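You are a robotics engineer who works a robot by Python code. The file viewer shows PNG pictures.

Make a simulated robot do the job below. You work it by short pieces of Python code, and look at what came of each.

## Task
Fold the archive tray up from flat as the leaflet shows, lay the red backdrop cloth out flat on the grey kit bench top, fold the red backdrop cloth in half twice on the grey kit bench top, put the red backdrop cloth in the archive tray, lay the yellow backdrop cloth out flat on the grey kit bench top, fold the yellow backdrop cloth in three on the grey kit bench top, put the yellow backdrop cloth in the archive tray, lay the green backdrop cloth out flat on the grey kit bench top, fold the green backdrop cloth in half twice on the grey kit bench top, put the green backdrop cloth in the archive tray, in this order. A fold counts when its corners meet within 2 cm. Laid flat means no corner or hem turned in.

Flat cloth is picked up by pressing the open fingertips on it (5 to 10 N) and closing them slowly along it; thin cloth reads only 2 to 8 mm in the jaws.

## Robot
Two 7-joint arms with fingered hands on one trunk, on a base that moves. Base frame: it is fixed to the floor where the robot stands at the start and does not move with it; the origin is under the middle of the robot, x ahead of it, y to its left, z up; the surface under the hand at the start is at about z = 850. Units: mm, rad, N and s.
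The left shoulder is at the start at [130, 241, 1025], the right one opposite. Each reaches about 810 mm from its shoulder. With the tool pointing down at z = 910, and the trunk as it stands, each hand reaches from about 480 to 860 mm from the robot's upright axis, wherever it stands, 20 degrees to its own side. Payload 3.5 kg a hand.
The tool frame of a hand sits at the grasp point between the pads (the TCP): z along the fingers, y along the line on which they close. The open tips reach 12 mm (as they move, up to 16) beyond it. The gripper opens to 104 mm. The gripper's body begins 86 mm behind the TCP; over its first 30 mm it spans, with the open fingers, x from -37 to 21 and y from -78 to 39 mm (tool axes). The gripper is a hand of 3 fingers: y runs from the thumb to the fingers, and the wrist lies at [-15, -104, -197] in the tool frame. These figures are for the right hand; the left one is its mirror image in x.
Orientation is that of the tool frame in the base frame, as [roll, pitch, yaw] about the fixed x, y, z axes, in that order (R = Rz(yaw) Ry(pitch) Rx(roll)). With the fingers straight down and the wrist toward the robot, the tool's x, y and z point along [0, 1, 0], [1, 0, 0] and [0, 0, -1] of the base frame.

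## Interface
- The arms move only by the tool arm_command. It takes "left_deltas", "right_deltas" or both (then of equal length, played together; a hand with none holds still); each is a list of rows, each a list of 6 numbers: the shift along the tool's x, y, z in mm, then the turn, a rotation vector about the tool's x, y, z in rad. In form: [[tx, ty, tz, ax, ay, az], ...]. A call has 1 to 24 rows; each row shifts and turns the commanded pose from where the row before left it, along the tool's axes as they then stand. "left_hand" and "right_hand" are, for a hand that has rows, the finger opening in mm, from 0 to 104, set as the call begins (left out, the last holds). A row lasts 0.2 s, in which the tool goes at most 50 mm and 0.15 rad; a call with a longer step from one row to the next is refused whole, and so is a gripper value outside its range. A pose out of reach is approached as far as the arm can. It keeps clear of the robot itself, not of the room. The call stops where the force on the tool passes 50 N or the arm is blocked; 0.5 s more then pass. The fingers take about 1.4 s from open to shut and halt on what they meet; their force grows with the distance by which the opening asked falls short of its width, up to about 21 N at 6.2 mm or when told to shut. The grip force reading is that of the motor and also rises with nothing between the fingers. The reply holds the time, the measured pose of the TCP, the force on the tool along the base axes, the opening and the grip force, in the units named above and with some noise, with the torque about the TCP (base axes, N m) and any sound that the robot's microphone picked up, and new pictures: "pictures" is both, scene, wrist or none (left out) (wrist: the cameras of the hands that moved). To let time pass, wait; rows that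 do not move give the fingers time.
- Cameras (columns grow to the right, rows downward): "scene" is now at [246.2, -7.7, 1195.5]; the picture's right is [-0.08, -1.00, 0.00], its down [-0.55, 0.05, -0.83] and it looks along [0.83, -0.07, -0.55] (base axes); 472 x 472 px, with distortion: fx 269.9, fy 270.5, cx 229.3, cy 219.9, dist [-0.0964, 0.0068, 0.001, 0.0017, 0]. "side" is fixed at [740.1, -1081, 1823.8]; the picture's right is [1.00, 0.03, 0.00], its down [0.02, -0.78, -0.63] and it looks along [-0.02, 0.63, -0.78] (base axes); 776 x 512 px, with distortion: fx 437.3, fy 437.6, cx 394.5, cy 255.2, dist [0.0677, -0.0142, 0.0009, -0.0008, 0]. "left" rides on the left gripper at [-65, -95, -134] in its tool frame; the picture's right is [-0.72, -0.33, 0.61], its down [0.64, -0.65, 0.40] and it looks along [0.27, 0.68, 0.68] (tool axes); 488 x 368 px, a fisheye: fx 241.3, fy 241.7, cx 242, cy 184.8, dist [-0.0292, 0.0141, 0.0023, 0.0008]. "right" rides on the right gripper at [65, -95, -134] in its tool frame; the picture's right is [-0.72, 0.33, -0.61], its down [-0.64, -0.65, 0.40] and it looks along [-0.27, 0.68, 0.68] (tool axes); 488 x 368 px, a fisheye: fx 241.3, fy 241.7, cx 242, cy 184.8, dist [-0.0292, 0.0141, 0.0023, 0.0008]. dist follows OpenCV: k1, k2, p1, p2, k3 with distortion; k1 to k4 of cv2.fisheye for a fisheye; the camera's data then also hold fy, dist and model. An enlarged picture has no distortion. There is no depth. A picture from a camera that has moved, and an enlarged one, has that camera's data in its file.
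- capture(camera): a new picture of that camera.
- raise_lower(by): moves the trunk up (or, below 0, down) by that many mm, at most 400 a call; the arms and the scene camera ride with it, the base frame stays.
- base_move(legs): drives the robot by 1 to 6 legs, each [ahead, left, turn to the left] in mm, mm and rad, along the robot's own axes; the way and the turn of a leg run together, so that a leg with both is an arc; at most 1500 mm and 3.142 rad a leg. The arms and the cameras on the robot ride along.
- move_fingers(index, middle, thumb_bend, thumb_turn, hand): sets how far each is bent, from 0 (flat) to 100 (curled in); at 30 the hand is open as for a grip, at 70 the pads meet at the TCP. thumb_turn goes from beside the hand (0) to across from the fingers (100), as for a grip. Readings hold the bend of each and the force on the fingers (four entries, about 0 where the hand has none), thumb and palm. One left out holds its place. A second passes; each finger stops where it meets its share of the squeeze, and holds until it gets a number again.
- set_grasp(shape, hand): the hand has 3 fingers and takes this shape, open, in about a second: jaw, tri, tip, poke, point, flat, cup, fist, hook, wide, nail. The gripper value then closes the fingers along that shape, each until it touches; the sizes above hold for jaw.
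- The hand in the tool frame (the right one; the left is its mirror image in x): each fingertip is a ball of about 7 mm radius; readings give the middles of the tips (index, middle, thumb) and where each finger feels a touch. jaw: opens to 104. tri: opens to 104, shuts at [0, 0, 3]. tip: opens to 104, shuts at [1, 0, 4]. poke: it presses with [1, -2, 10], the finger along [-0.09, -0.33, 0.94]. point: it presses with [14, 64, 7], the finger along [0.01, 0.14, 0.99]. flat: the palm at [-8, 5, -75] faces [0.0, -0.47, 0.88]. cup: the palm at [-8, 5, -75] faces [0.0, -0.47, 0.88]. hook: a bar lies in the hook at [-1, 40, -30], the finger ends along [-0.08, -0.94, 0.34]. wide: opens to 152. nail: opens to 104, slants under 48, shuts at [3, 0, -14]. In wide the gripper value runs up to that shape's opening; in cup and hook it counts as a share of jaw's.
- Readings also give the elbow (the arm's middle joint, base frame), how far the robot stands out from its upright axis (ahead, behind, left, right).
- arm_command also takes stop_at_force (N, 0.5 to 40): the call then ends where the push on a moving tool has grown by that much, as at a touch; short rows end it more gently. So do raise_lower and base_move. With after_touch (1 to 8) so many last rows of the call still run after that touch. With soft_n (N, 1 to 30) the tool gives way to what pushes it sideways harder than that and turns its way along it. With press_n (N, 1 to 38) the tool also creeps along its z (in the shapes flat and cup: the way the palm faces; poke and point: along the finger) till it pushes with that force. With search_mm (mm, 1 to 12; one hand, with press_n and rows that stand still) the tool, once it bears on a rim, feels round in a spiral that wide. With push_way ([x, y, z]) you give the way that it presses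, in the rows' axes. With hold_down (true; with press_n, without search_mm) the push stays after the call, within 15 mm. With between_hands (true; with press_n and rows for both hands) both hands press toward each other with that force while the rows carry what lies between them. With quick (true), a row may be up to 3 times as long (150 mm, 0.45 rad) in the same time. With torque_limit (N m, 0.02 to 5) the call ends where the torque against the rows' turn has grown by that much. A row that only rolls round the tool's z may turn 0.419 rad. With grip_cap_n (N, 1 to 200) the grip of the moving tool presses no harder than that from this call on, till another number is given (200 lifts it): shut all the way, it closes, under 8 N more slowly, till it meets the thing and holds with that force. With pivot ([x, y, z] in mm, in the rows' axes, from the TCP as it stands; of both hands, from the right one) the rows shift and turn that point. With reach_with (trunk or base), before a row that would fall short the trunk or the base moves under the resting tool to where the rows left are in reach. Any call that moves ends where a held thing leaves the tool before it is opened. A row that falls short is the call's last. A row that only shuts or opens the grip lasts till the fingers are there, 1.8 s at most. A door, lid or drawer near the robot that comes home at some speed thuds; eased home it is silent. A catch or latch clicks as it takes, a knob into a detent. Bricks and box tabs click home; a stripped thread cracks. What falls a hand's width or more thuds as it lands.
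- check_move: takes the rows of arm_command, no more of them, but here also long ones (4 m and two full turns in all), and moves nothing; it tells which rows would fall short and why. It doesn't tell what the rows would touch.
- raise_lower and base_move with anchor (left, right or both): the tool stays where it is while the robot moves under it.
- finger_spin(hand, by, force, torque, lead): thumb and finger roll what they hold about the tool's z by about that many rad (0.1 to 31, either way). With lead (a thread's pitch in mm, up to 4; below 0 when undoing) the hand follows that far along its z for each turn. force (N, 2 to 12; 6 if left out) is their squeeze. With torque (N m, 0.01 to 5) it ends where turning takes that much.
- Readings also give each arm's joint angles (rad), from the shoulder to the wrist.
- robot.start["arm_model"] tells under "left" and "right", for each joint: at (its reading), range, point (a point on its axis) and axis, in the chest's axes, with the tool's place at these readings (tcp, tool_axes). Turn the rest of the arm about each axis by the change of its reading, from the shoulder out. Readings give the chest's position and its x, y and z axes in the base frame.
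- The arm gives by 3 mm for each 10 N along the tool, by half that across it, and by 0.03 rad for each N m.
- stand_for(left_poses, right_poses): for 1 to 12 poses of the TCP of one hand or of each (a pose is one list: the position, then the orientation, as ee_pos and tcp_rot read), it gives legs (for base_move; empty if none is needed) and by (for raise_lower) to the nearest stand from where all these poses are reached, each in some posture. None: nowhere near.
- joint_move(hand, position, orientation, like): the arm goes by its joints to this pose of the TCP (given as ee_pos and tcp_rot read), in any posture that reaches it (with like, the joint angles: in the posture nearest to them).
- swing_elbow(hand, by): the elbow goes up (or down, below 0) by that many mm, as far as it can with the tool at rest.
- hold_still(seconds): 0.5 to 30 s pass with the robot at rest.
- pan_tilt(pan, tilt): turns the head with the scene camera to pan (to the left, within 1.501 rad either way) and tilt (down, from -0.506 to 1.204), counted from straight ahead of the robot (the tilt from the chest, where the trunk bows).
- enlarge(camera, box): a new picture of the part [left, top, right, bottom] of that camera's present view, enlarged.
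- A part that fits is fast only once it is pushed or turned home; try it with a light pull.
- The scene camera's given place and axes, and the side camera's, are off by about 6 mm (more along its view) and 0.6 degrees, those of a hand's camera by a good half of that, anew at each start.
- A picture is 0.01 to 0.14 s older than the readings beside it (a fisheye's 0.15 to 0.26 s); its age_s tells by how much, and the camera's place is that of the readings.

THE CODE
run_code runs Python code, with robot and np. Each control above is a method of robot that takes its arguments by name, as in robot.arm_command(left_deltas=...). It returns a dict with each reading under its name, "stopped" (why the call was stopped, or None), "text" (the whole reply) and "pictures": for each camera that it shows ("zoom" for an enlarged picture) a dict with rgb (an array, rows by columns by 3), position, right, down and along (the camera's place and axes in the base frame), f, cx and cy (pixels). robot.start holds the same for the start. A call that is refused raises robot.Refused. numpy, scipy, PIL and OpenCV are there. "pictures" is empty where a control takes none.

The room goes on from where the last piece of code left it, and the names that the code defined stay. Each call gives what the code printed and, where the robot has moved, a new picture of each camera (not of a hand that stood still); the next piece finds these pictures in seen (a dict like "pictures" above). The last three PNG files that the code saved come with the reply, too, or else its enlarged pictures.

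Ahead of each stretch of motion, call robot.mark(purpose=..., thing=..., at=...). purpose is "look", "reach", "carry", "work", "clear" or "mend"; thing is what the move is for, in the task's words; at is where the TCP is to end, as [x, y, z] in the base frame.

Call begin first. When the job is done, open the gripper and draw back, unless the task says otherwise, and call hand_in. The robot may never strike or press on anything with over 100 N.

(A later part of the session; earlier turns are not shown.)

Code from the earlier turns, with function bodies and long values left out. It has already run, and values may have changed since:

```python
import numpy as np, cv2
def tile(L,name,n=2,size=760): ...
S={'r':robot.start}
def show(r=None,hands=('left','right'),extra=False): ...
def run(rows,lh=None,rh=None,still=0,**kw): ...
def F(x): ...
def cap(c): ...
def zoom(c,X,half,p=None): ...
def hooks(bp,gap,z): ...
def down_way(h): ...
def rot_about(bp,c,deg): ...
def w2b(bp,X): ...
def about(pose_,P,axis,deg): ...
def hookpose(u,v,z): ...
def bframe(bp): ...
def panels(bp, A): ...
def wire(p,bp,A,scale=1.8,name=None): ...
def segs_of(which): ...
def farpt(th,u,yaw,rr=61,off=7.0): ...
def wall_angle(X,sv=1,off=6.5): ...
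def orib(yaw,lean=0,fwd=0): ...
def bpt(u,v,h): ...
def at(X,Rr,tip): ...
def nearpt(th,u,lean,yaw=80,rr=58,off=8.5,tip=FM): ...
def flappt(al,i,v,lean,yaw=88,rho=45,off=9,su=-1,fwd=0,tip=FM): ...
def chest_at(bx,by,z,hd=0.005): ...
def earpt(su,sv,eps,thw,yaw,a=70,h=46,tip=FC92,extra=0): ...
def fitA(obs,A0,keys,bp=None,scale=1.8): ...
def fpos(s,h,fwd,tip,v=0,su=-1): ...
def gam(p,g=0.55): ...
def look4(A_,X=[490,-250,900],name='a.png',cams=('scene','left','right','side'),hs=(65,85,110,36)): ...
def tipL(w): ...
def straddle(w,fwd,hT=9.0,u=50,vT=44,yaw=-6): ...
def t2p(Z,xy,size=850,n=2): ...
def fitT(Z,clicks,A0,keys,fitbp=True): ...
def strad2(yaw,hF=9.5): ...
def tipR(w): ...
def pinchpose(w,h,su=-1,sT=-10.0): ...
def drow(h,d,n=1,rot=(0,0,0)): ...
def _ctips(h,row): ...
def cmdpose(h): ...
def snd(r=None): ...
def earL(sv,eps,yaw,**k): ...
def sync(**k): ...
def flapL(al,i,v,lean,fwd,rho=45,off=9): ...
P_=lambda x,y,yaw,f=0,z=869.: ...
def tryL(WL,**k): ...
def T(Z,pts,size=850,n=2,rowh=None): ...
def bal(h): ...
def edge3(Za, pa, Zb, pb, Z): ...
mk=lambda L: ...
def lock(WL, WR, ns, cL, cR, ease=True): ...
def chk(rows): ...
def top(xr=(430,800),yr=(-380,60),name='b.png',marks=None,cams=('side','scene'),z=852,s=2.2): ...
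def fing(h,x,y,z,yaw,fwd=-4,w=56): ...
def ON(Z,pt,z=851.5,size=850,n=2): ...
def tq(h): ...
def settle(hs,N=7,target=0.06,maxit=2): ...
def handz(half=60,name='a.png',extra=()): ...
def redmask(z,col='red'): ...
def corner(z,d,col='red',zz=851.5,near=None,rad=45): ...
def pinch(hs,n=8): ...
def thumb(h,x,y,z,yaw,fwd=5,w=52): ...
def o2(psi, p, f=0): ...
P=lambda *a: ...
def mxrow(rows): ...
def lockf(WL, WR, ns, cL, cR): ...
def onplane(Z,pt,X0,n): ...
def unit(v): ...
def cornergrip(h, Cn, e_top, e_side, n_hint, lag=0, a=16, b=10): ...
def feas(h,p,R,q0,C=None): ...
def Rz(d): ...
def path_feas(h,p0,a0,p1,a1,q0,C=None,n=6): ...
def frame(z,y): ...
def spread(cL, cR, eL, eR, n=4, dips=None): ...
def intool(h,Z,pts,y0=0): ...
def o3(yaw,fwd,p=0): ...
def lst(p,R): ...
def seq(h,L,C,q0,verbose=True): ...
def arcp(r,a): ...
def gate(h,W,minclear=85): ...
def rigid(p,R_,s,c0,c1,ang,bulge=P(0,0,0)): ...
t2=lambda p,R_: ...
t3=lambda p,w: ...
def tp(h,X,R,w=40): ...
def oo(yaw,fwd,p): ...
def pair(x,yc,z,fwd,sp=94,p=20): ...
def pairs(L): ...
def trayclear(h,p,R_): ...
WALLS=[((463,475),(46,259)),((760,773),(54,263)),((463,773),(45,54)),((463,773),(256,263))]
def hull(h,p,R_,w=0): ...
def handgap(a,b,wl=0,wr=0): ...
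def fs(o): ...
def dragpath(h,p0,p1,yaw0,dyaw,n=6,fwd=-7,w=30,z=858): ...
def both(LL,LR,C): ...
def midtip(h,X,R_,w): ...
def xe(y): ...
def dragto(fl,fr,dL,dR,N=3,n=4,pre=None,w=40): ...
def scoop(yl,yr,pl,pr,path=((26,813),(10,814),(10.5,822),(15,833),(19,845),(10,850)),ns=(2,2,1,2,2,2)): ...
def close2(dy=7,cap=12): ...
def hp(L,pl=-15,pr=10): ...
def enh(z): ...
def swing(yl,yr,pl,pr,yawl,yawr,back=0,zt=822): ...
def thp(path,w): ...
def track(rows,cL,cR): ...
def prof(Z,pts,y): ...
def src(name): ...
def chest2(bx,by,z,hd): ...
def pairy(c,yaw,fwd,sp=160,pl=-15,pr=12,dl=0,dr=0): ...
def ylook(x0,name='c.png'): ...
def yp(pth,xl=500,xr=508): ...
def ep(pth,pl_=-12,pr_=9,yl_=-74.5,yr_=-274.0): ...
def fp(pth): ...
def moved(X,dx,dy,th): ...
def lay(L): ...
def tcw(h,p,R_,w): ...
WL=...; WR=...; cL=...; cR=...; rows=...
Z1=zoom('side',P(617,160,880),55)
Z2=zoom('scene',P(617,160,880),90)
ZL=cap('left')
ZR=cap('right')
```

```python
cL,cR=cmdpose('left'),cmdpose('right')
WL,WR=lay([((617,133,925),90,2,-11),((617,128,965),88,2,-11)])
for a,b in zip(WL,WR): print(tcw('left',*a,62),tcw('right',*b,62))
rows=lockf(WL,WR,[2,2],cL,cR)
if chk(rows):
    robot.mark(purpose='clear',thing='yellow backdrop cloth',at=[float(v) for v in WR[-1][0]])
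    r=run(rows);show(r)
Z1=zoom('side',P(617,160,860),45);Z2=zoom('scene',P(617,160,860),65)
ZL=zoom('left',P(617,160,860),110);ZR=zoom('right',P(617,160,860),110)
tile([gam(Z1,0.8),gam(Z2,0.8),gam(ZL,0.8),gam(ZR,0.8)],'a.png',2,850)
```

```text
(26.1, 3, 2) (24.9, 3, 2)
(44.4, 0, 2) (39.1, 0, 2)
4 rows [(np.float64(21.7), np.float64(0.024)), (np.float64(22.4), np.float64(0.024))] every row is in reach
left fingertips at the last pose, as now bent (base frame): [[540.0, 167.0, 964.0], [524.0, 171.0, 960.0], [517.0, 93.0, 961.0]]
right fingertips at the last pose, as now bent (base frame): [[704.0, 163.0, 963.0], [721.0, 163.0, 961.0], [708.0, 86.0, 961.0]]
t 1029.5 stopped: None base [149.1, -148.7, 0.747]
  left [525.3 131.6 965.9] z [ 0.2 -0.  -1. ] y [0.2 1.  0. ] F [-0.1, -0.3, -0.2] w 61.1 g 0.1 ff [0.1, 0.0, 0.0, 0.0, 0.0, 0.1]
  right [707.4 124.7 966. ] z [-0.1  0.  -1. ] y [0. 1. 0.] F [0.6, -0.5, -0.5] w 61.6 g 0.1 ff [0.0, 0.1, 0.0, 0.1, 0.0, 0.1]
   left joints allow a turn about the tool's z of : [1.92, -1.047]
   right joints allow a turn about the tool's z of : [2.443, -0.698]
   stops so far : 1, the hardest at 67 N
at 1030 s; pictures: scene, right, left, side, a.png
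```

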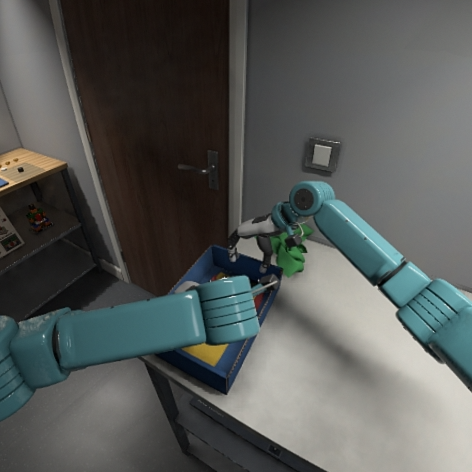

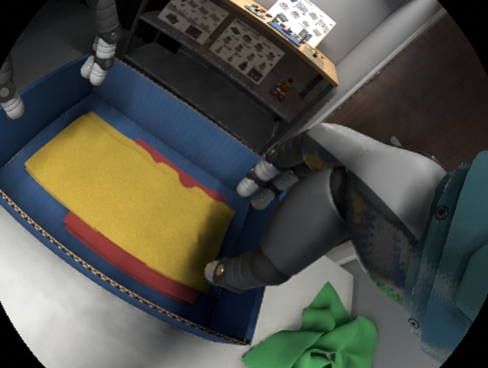

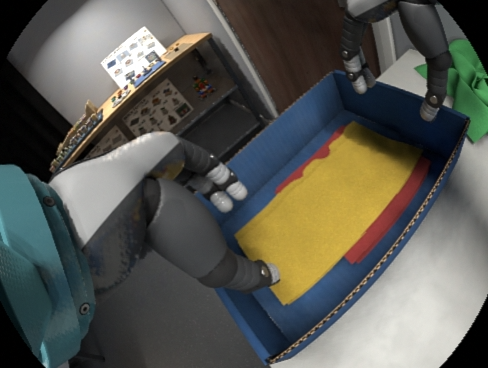

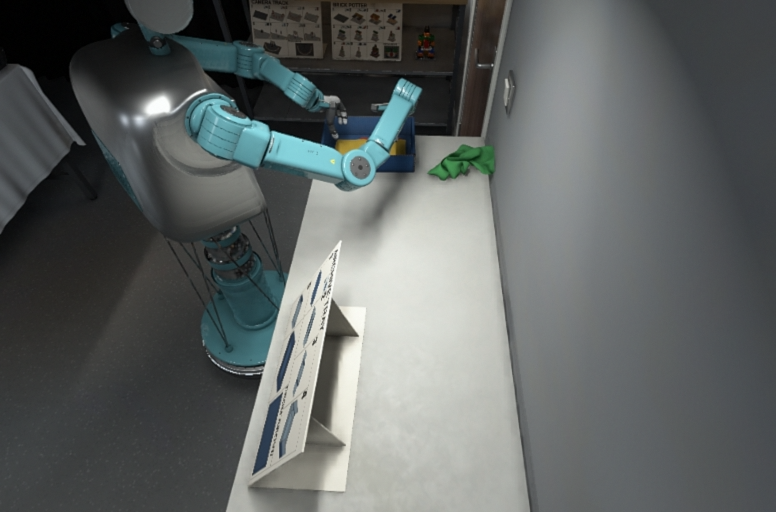

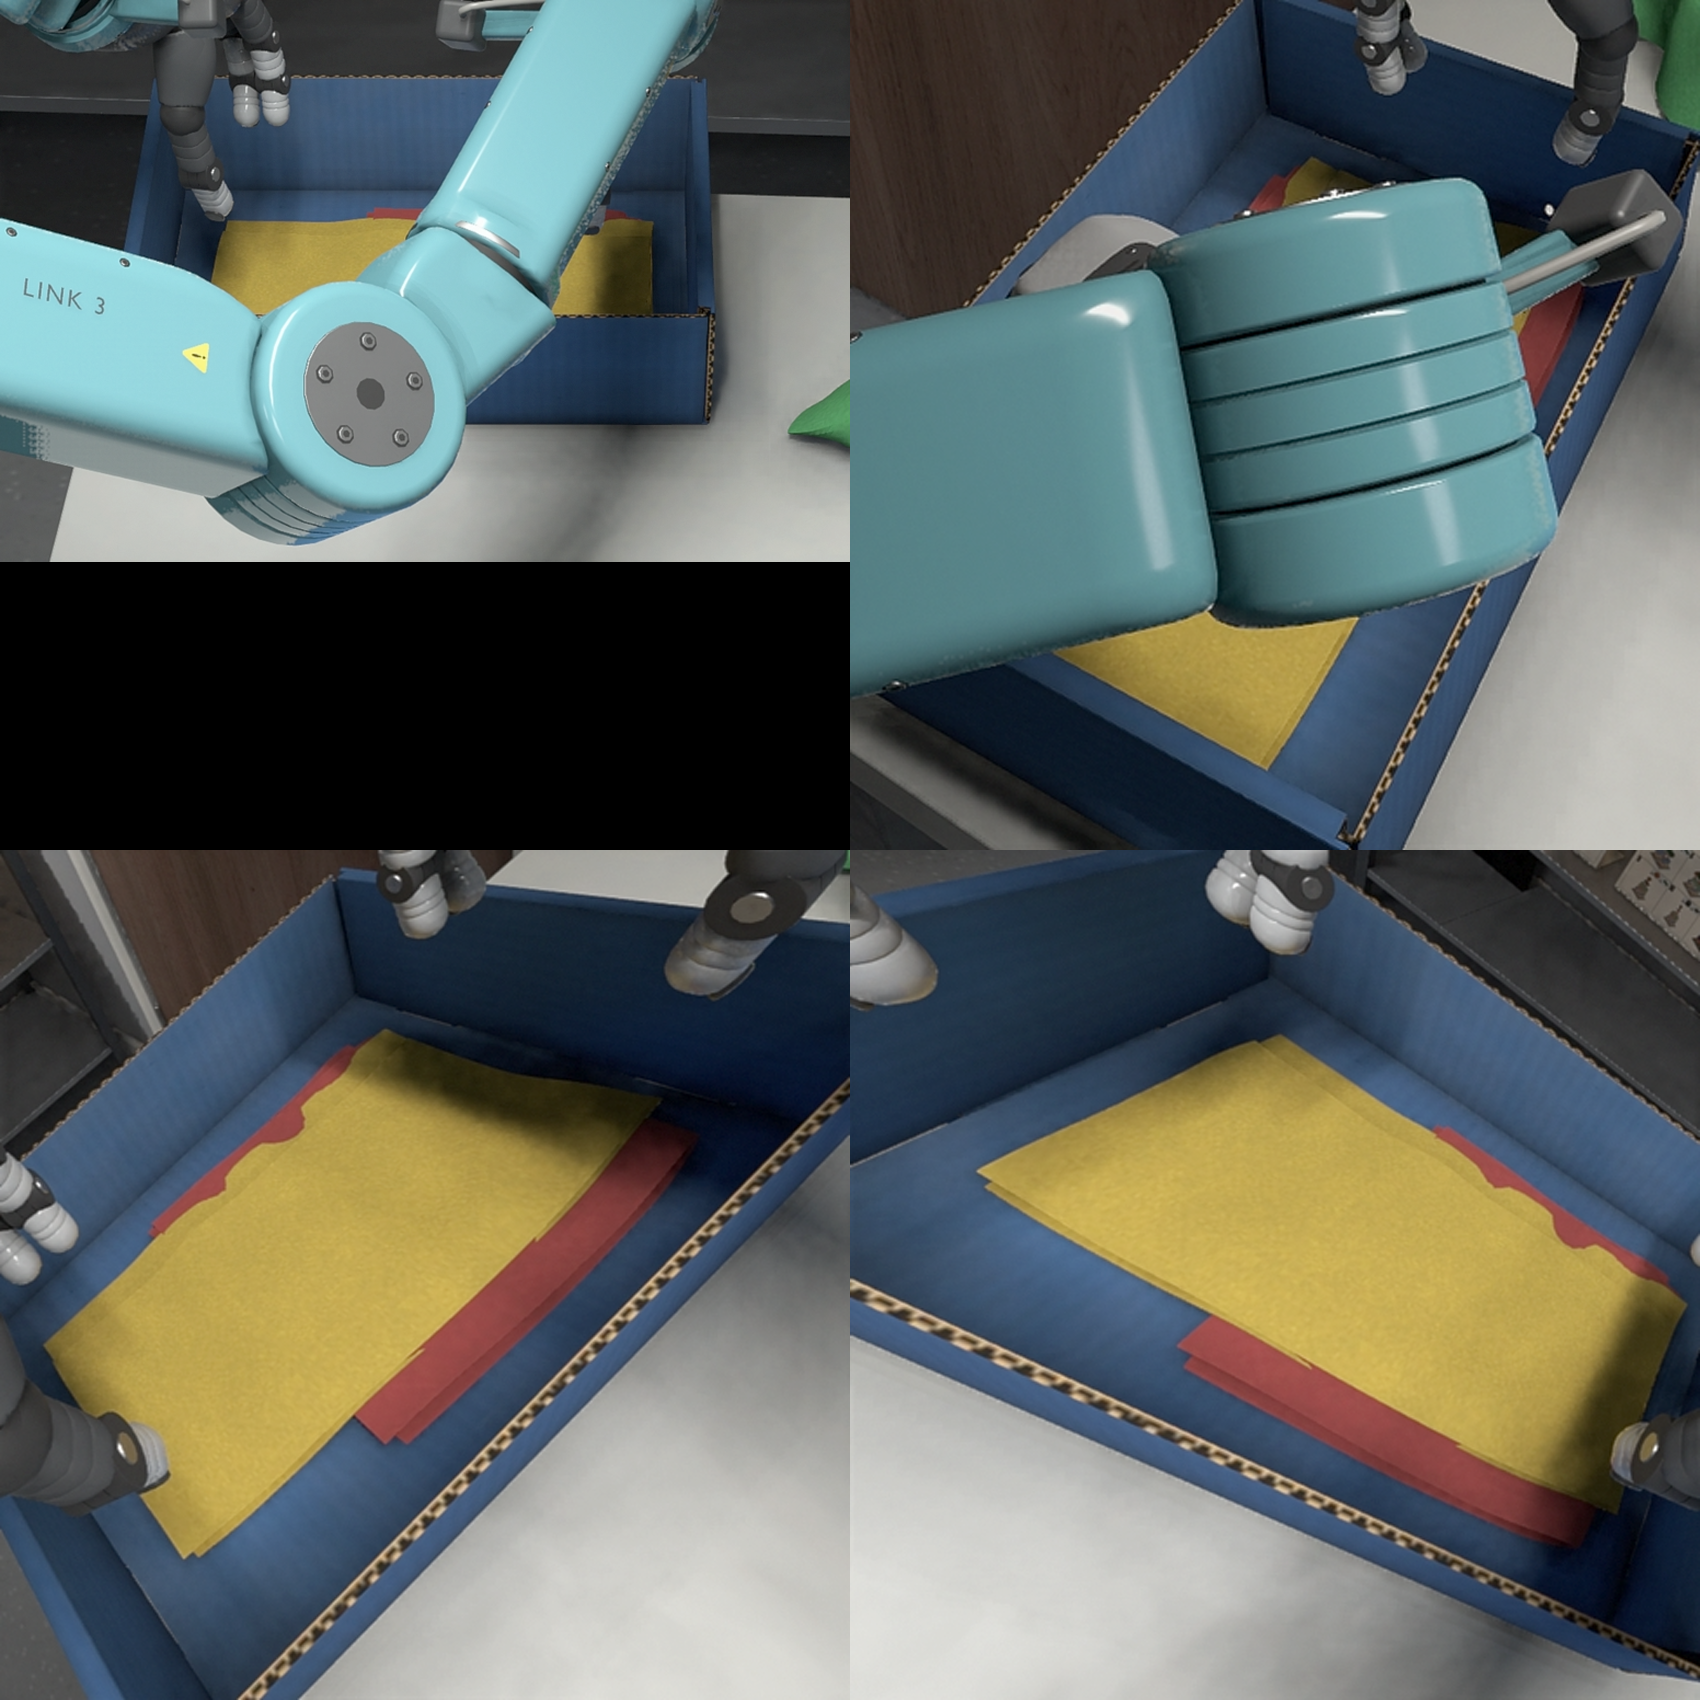

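```python
Za=zoom('right',P(497,212,857),26);Zb=zoom('right',P(497,104,857),26);Zc=zoom('left',P(738,212,862),26);Zd=zoom('left',P(738,104,862),26)
tile([gam(z,0.6) for z in (Za,Zb,Zc,Zd)],'a.png',2,850)
Ze=zoom('right',P(660,215,865),45);Zf=zoom('left',P(650,215,865),40);Zg=zoom('right',P(738,212,862),28);Zh=zoom('left',P(497,104,857),30)
tile([gam(z,0.6) for z in (Ze,Zf,Zg,Zh)],'c.png',2,850)
src('T');src('ON');src('tri');src('onz')
```

```text
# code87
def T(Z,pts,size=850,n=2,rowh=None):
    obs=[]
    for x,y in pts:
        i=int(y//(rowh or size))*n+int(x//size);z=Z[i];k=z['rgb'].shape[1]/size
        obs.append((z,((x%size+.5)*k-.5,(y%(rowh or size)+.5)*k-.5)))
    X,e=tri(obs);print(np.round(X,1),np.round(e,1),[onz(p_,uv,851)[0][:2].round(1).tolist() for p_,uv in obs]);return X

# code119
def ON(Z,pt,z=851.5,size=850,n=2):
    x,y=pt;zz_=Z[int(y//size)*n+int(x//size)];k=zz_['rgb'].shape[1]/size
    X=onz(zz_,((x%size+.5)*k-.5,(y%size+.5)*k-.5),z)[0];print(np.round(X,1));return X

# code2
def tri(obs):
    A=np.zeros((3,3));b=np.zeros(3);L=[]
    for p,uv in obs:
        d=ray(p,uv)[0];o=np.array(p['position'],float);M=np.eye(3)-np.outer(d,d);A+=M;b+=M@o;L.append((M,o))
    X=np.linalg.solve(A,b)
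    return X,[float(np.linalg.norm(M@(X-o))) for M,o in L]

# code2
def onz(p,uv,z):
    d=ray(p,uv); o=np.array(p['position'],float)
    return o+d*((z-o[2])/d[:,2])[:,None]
at 1030 s; pictures: a.png, c.png
```

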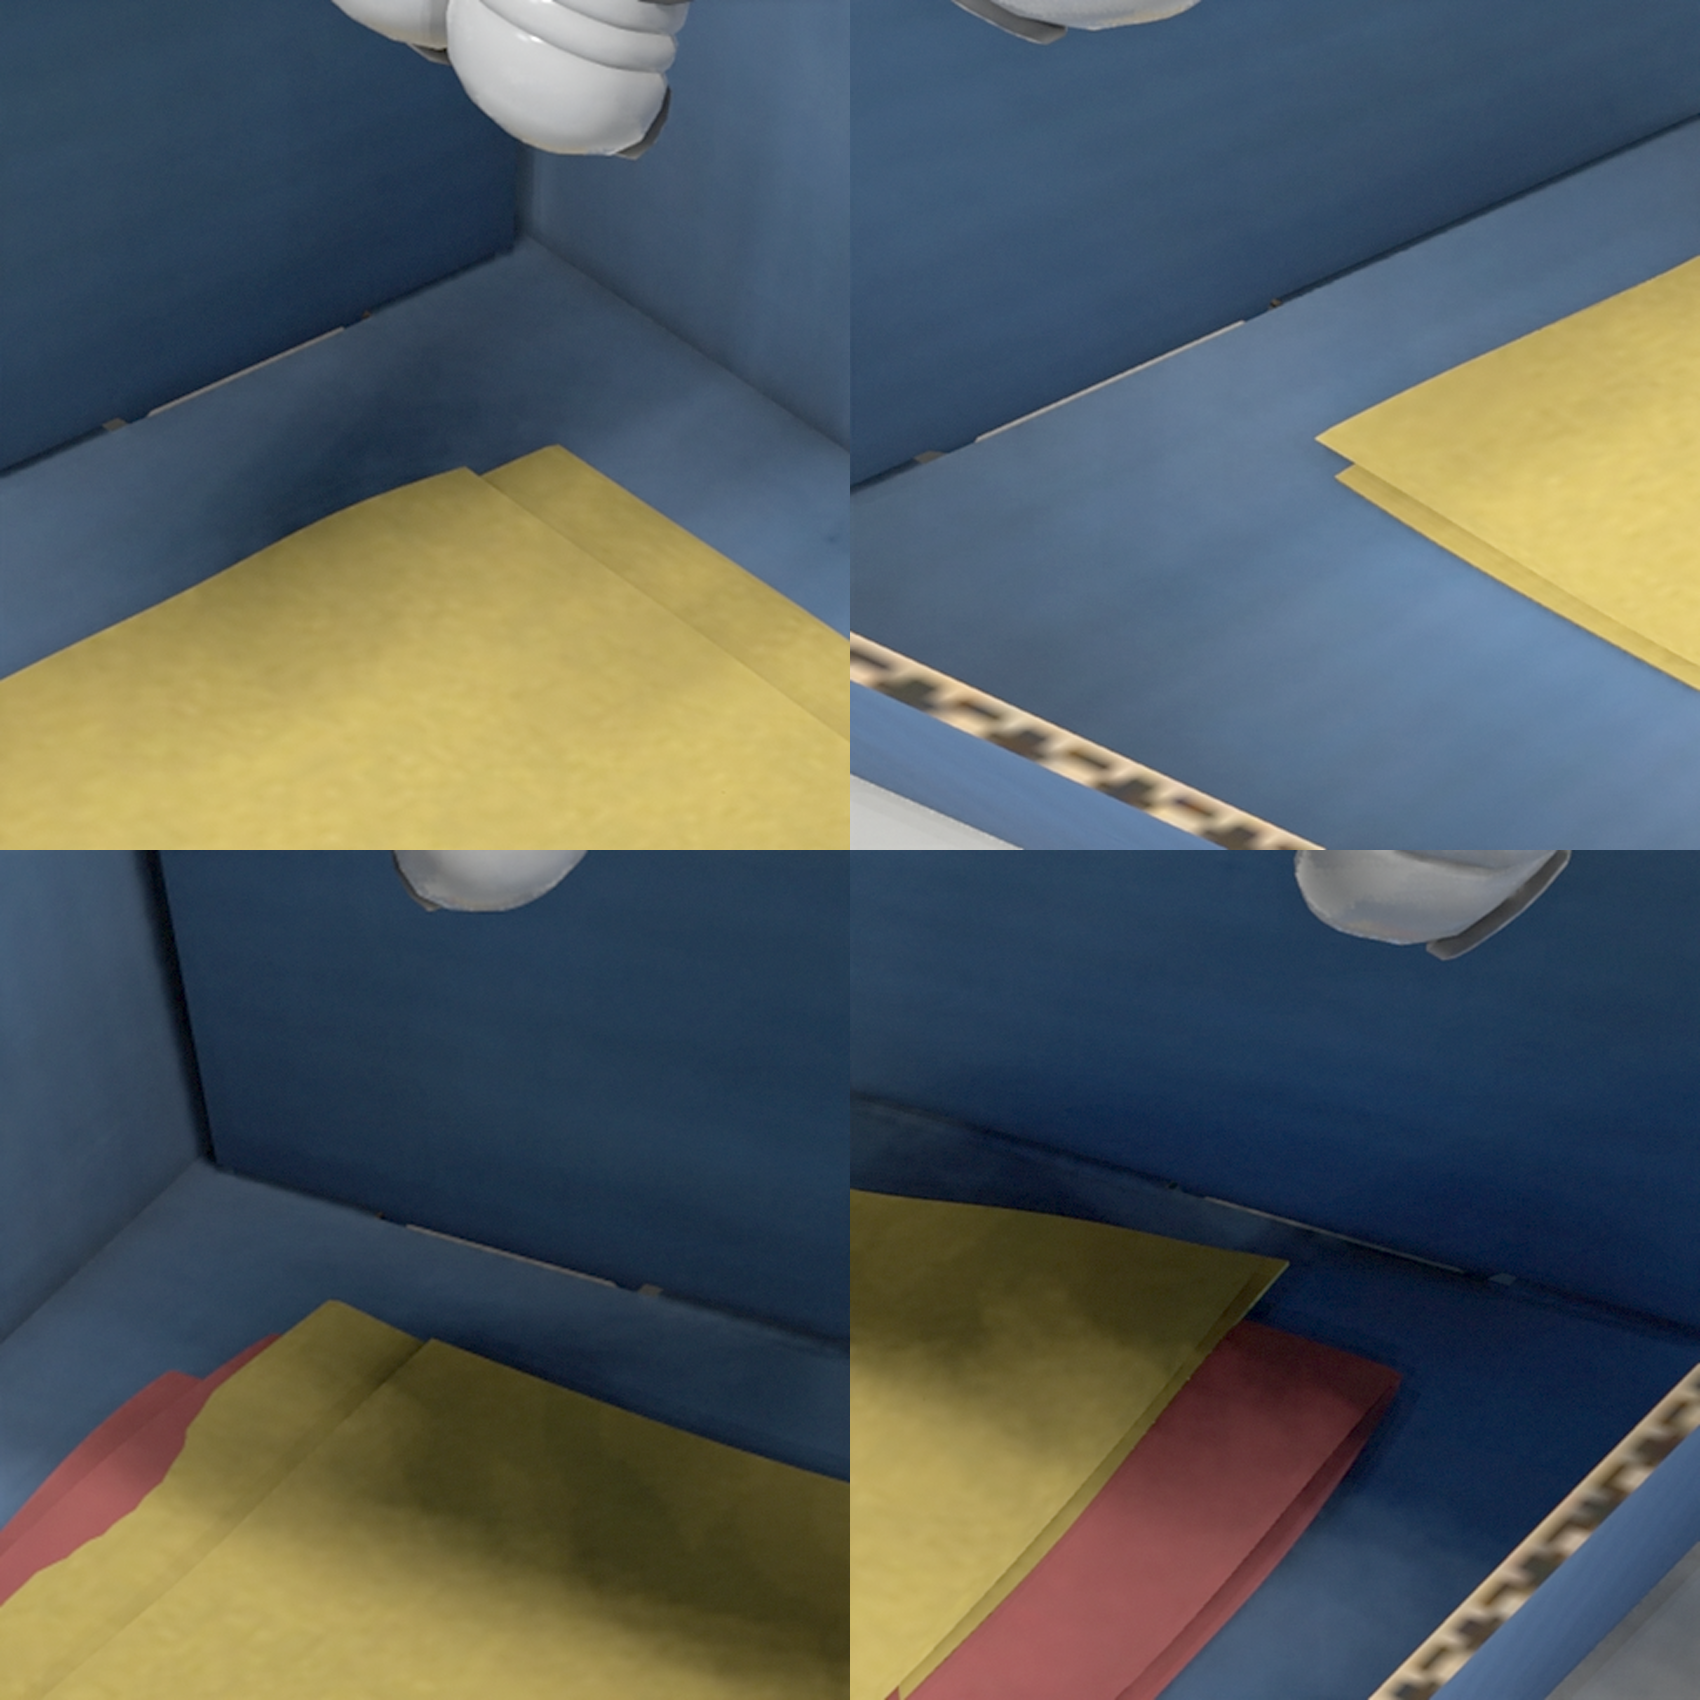

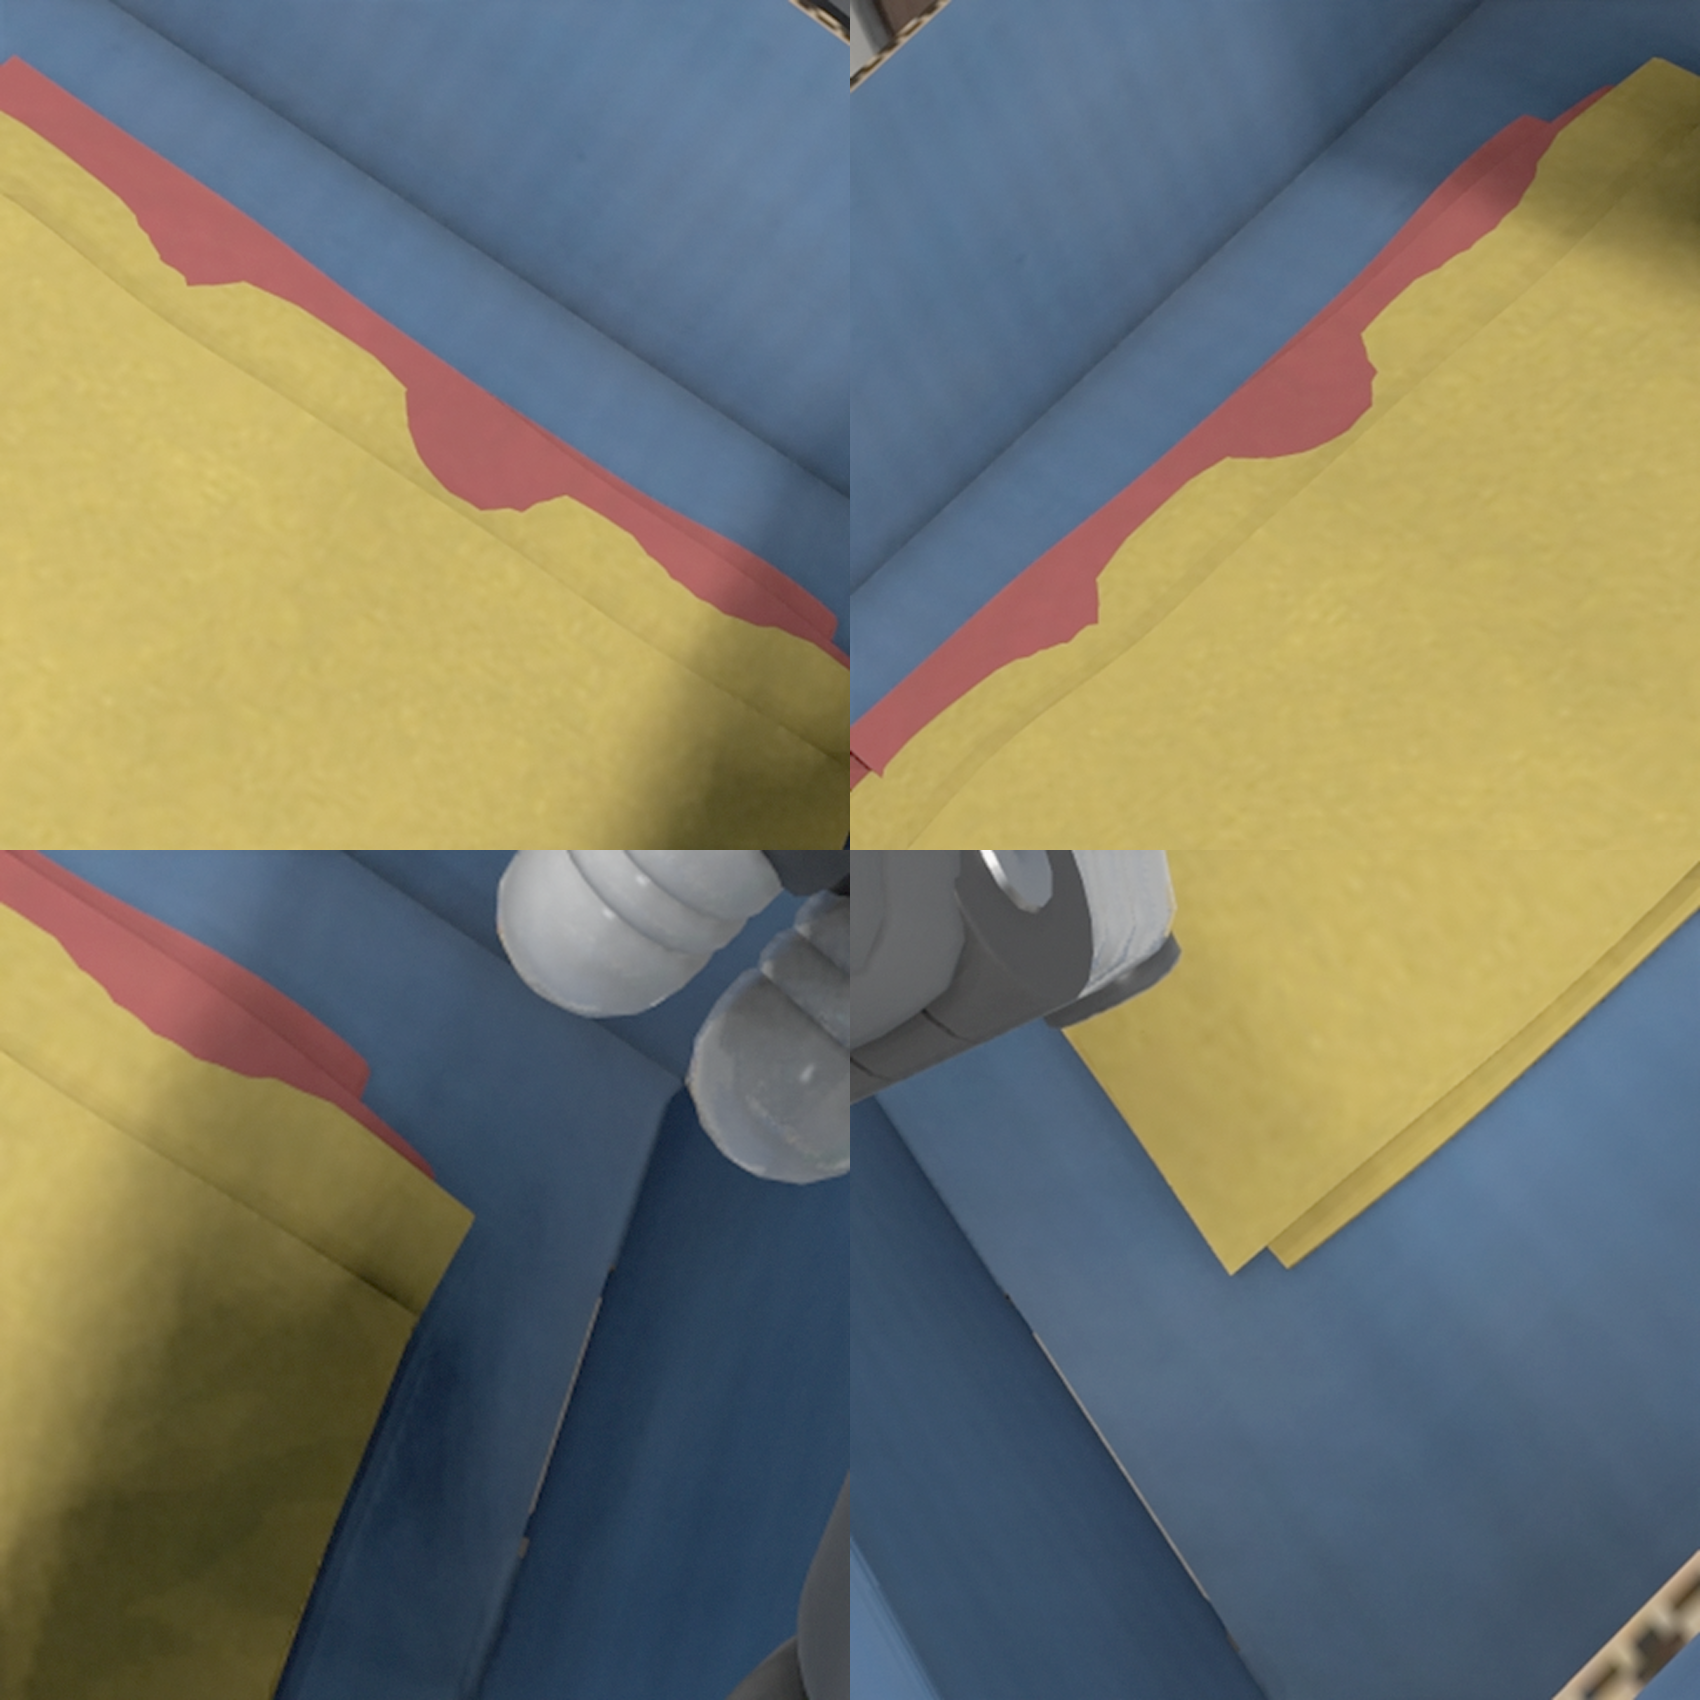

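```python
A=T([Zc,Zg],[(331,450),(850+474,366)]);B=T([Zc,Zg],[(432,489),(850+418,467)]);print('far right',np.linalg.norm(A-B))
A=T([Zb,Zh],[(466,438),(850+381,425)]);B=T([Zb,Zh],[(486,477),(850+437,419)]);print('near left',np.linalg.norm(A-B))
Zi=zoom('left',P(497,212,857),30);Zj=zoom('side',P(497,212,857),10);Zk=zoom('right',P(738,104,862),30);Zl=zoom('scene',P(497,104,857),14)
tile([gam(z,0.6) for z in (Zi,Zj,Zk,Zl)],'a.png',2,850)
a=ON([Za],(466,467),860);b=ON([Za],(556,446),855);print(np.linalg.norm(a-b))
```

```text
[741.1 223.3 857.5] [0.5 0.5] [[746.0, 227.8], [743.4, 229.2]]
[738.9 207.4 859.3] [0.5 0.5] [[745.3, 212.9], [741.9, 214.3]]
far right 16.15681979565185
[493.2 102.6 858.1] [0.3 0.3] [[488.3, 105.1], [491.9, 104.5]]
[497.6 100.2 856. ] [0.3 0.3] [[494.3, 102.0], [496.8, 101.4]]
near left 5.467054020642403
[496.6 208.9 860. ]
[496.1 224.  855. ]
15.850678777443846
at 1030 s; pictures: a.png
```

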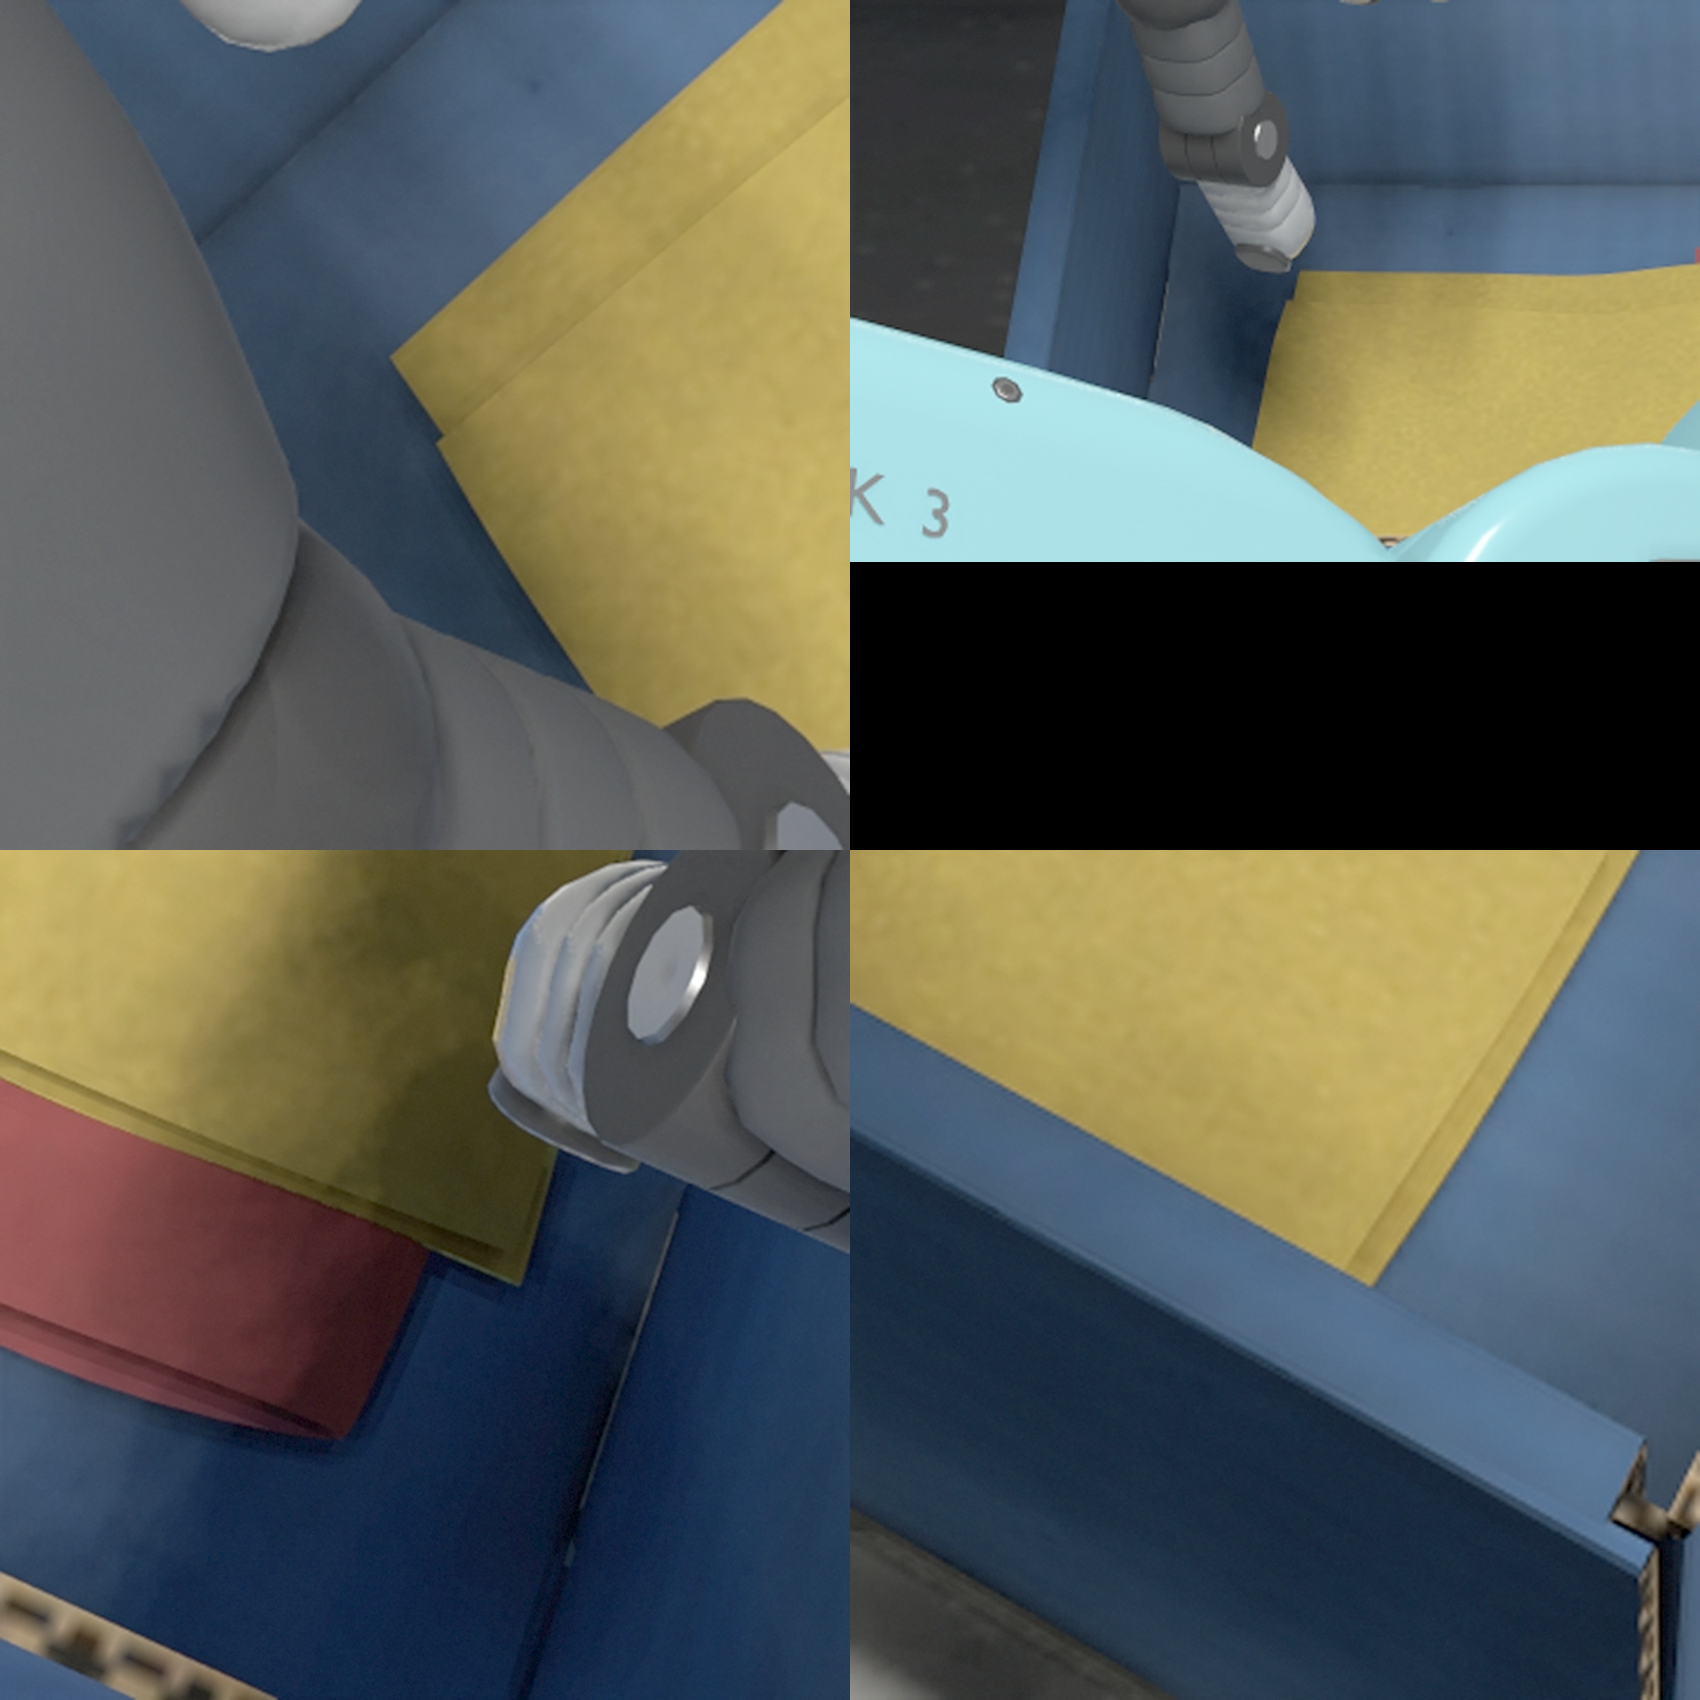

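```python
Cg=P(920,115,865)
G1=zoom('side',Cg,27);G2=zoom('scene',Cg,42);G3=zoom('right',Cg,85);G4=zoom('left',Cg,60)
tile([gam(z,0.7) for z in (G1,G2,G3,G4)],'a.png',2,850)
import linecache
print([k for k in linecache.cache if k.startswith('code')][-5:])
```

```text
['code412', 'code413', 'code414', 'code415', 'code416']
at 1030 s; pictures: a.png
```

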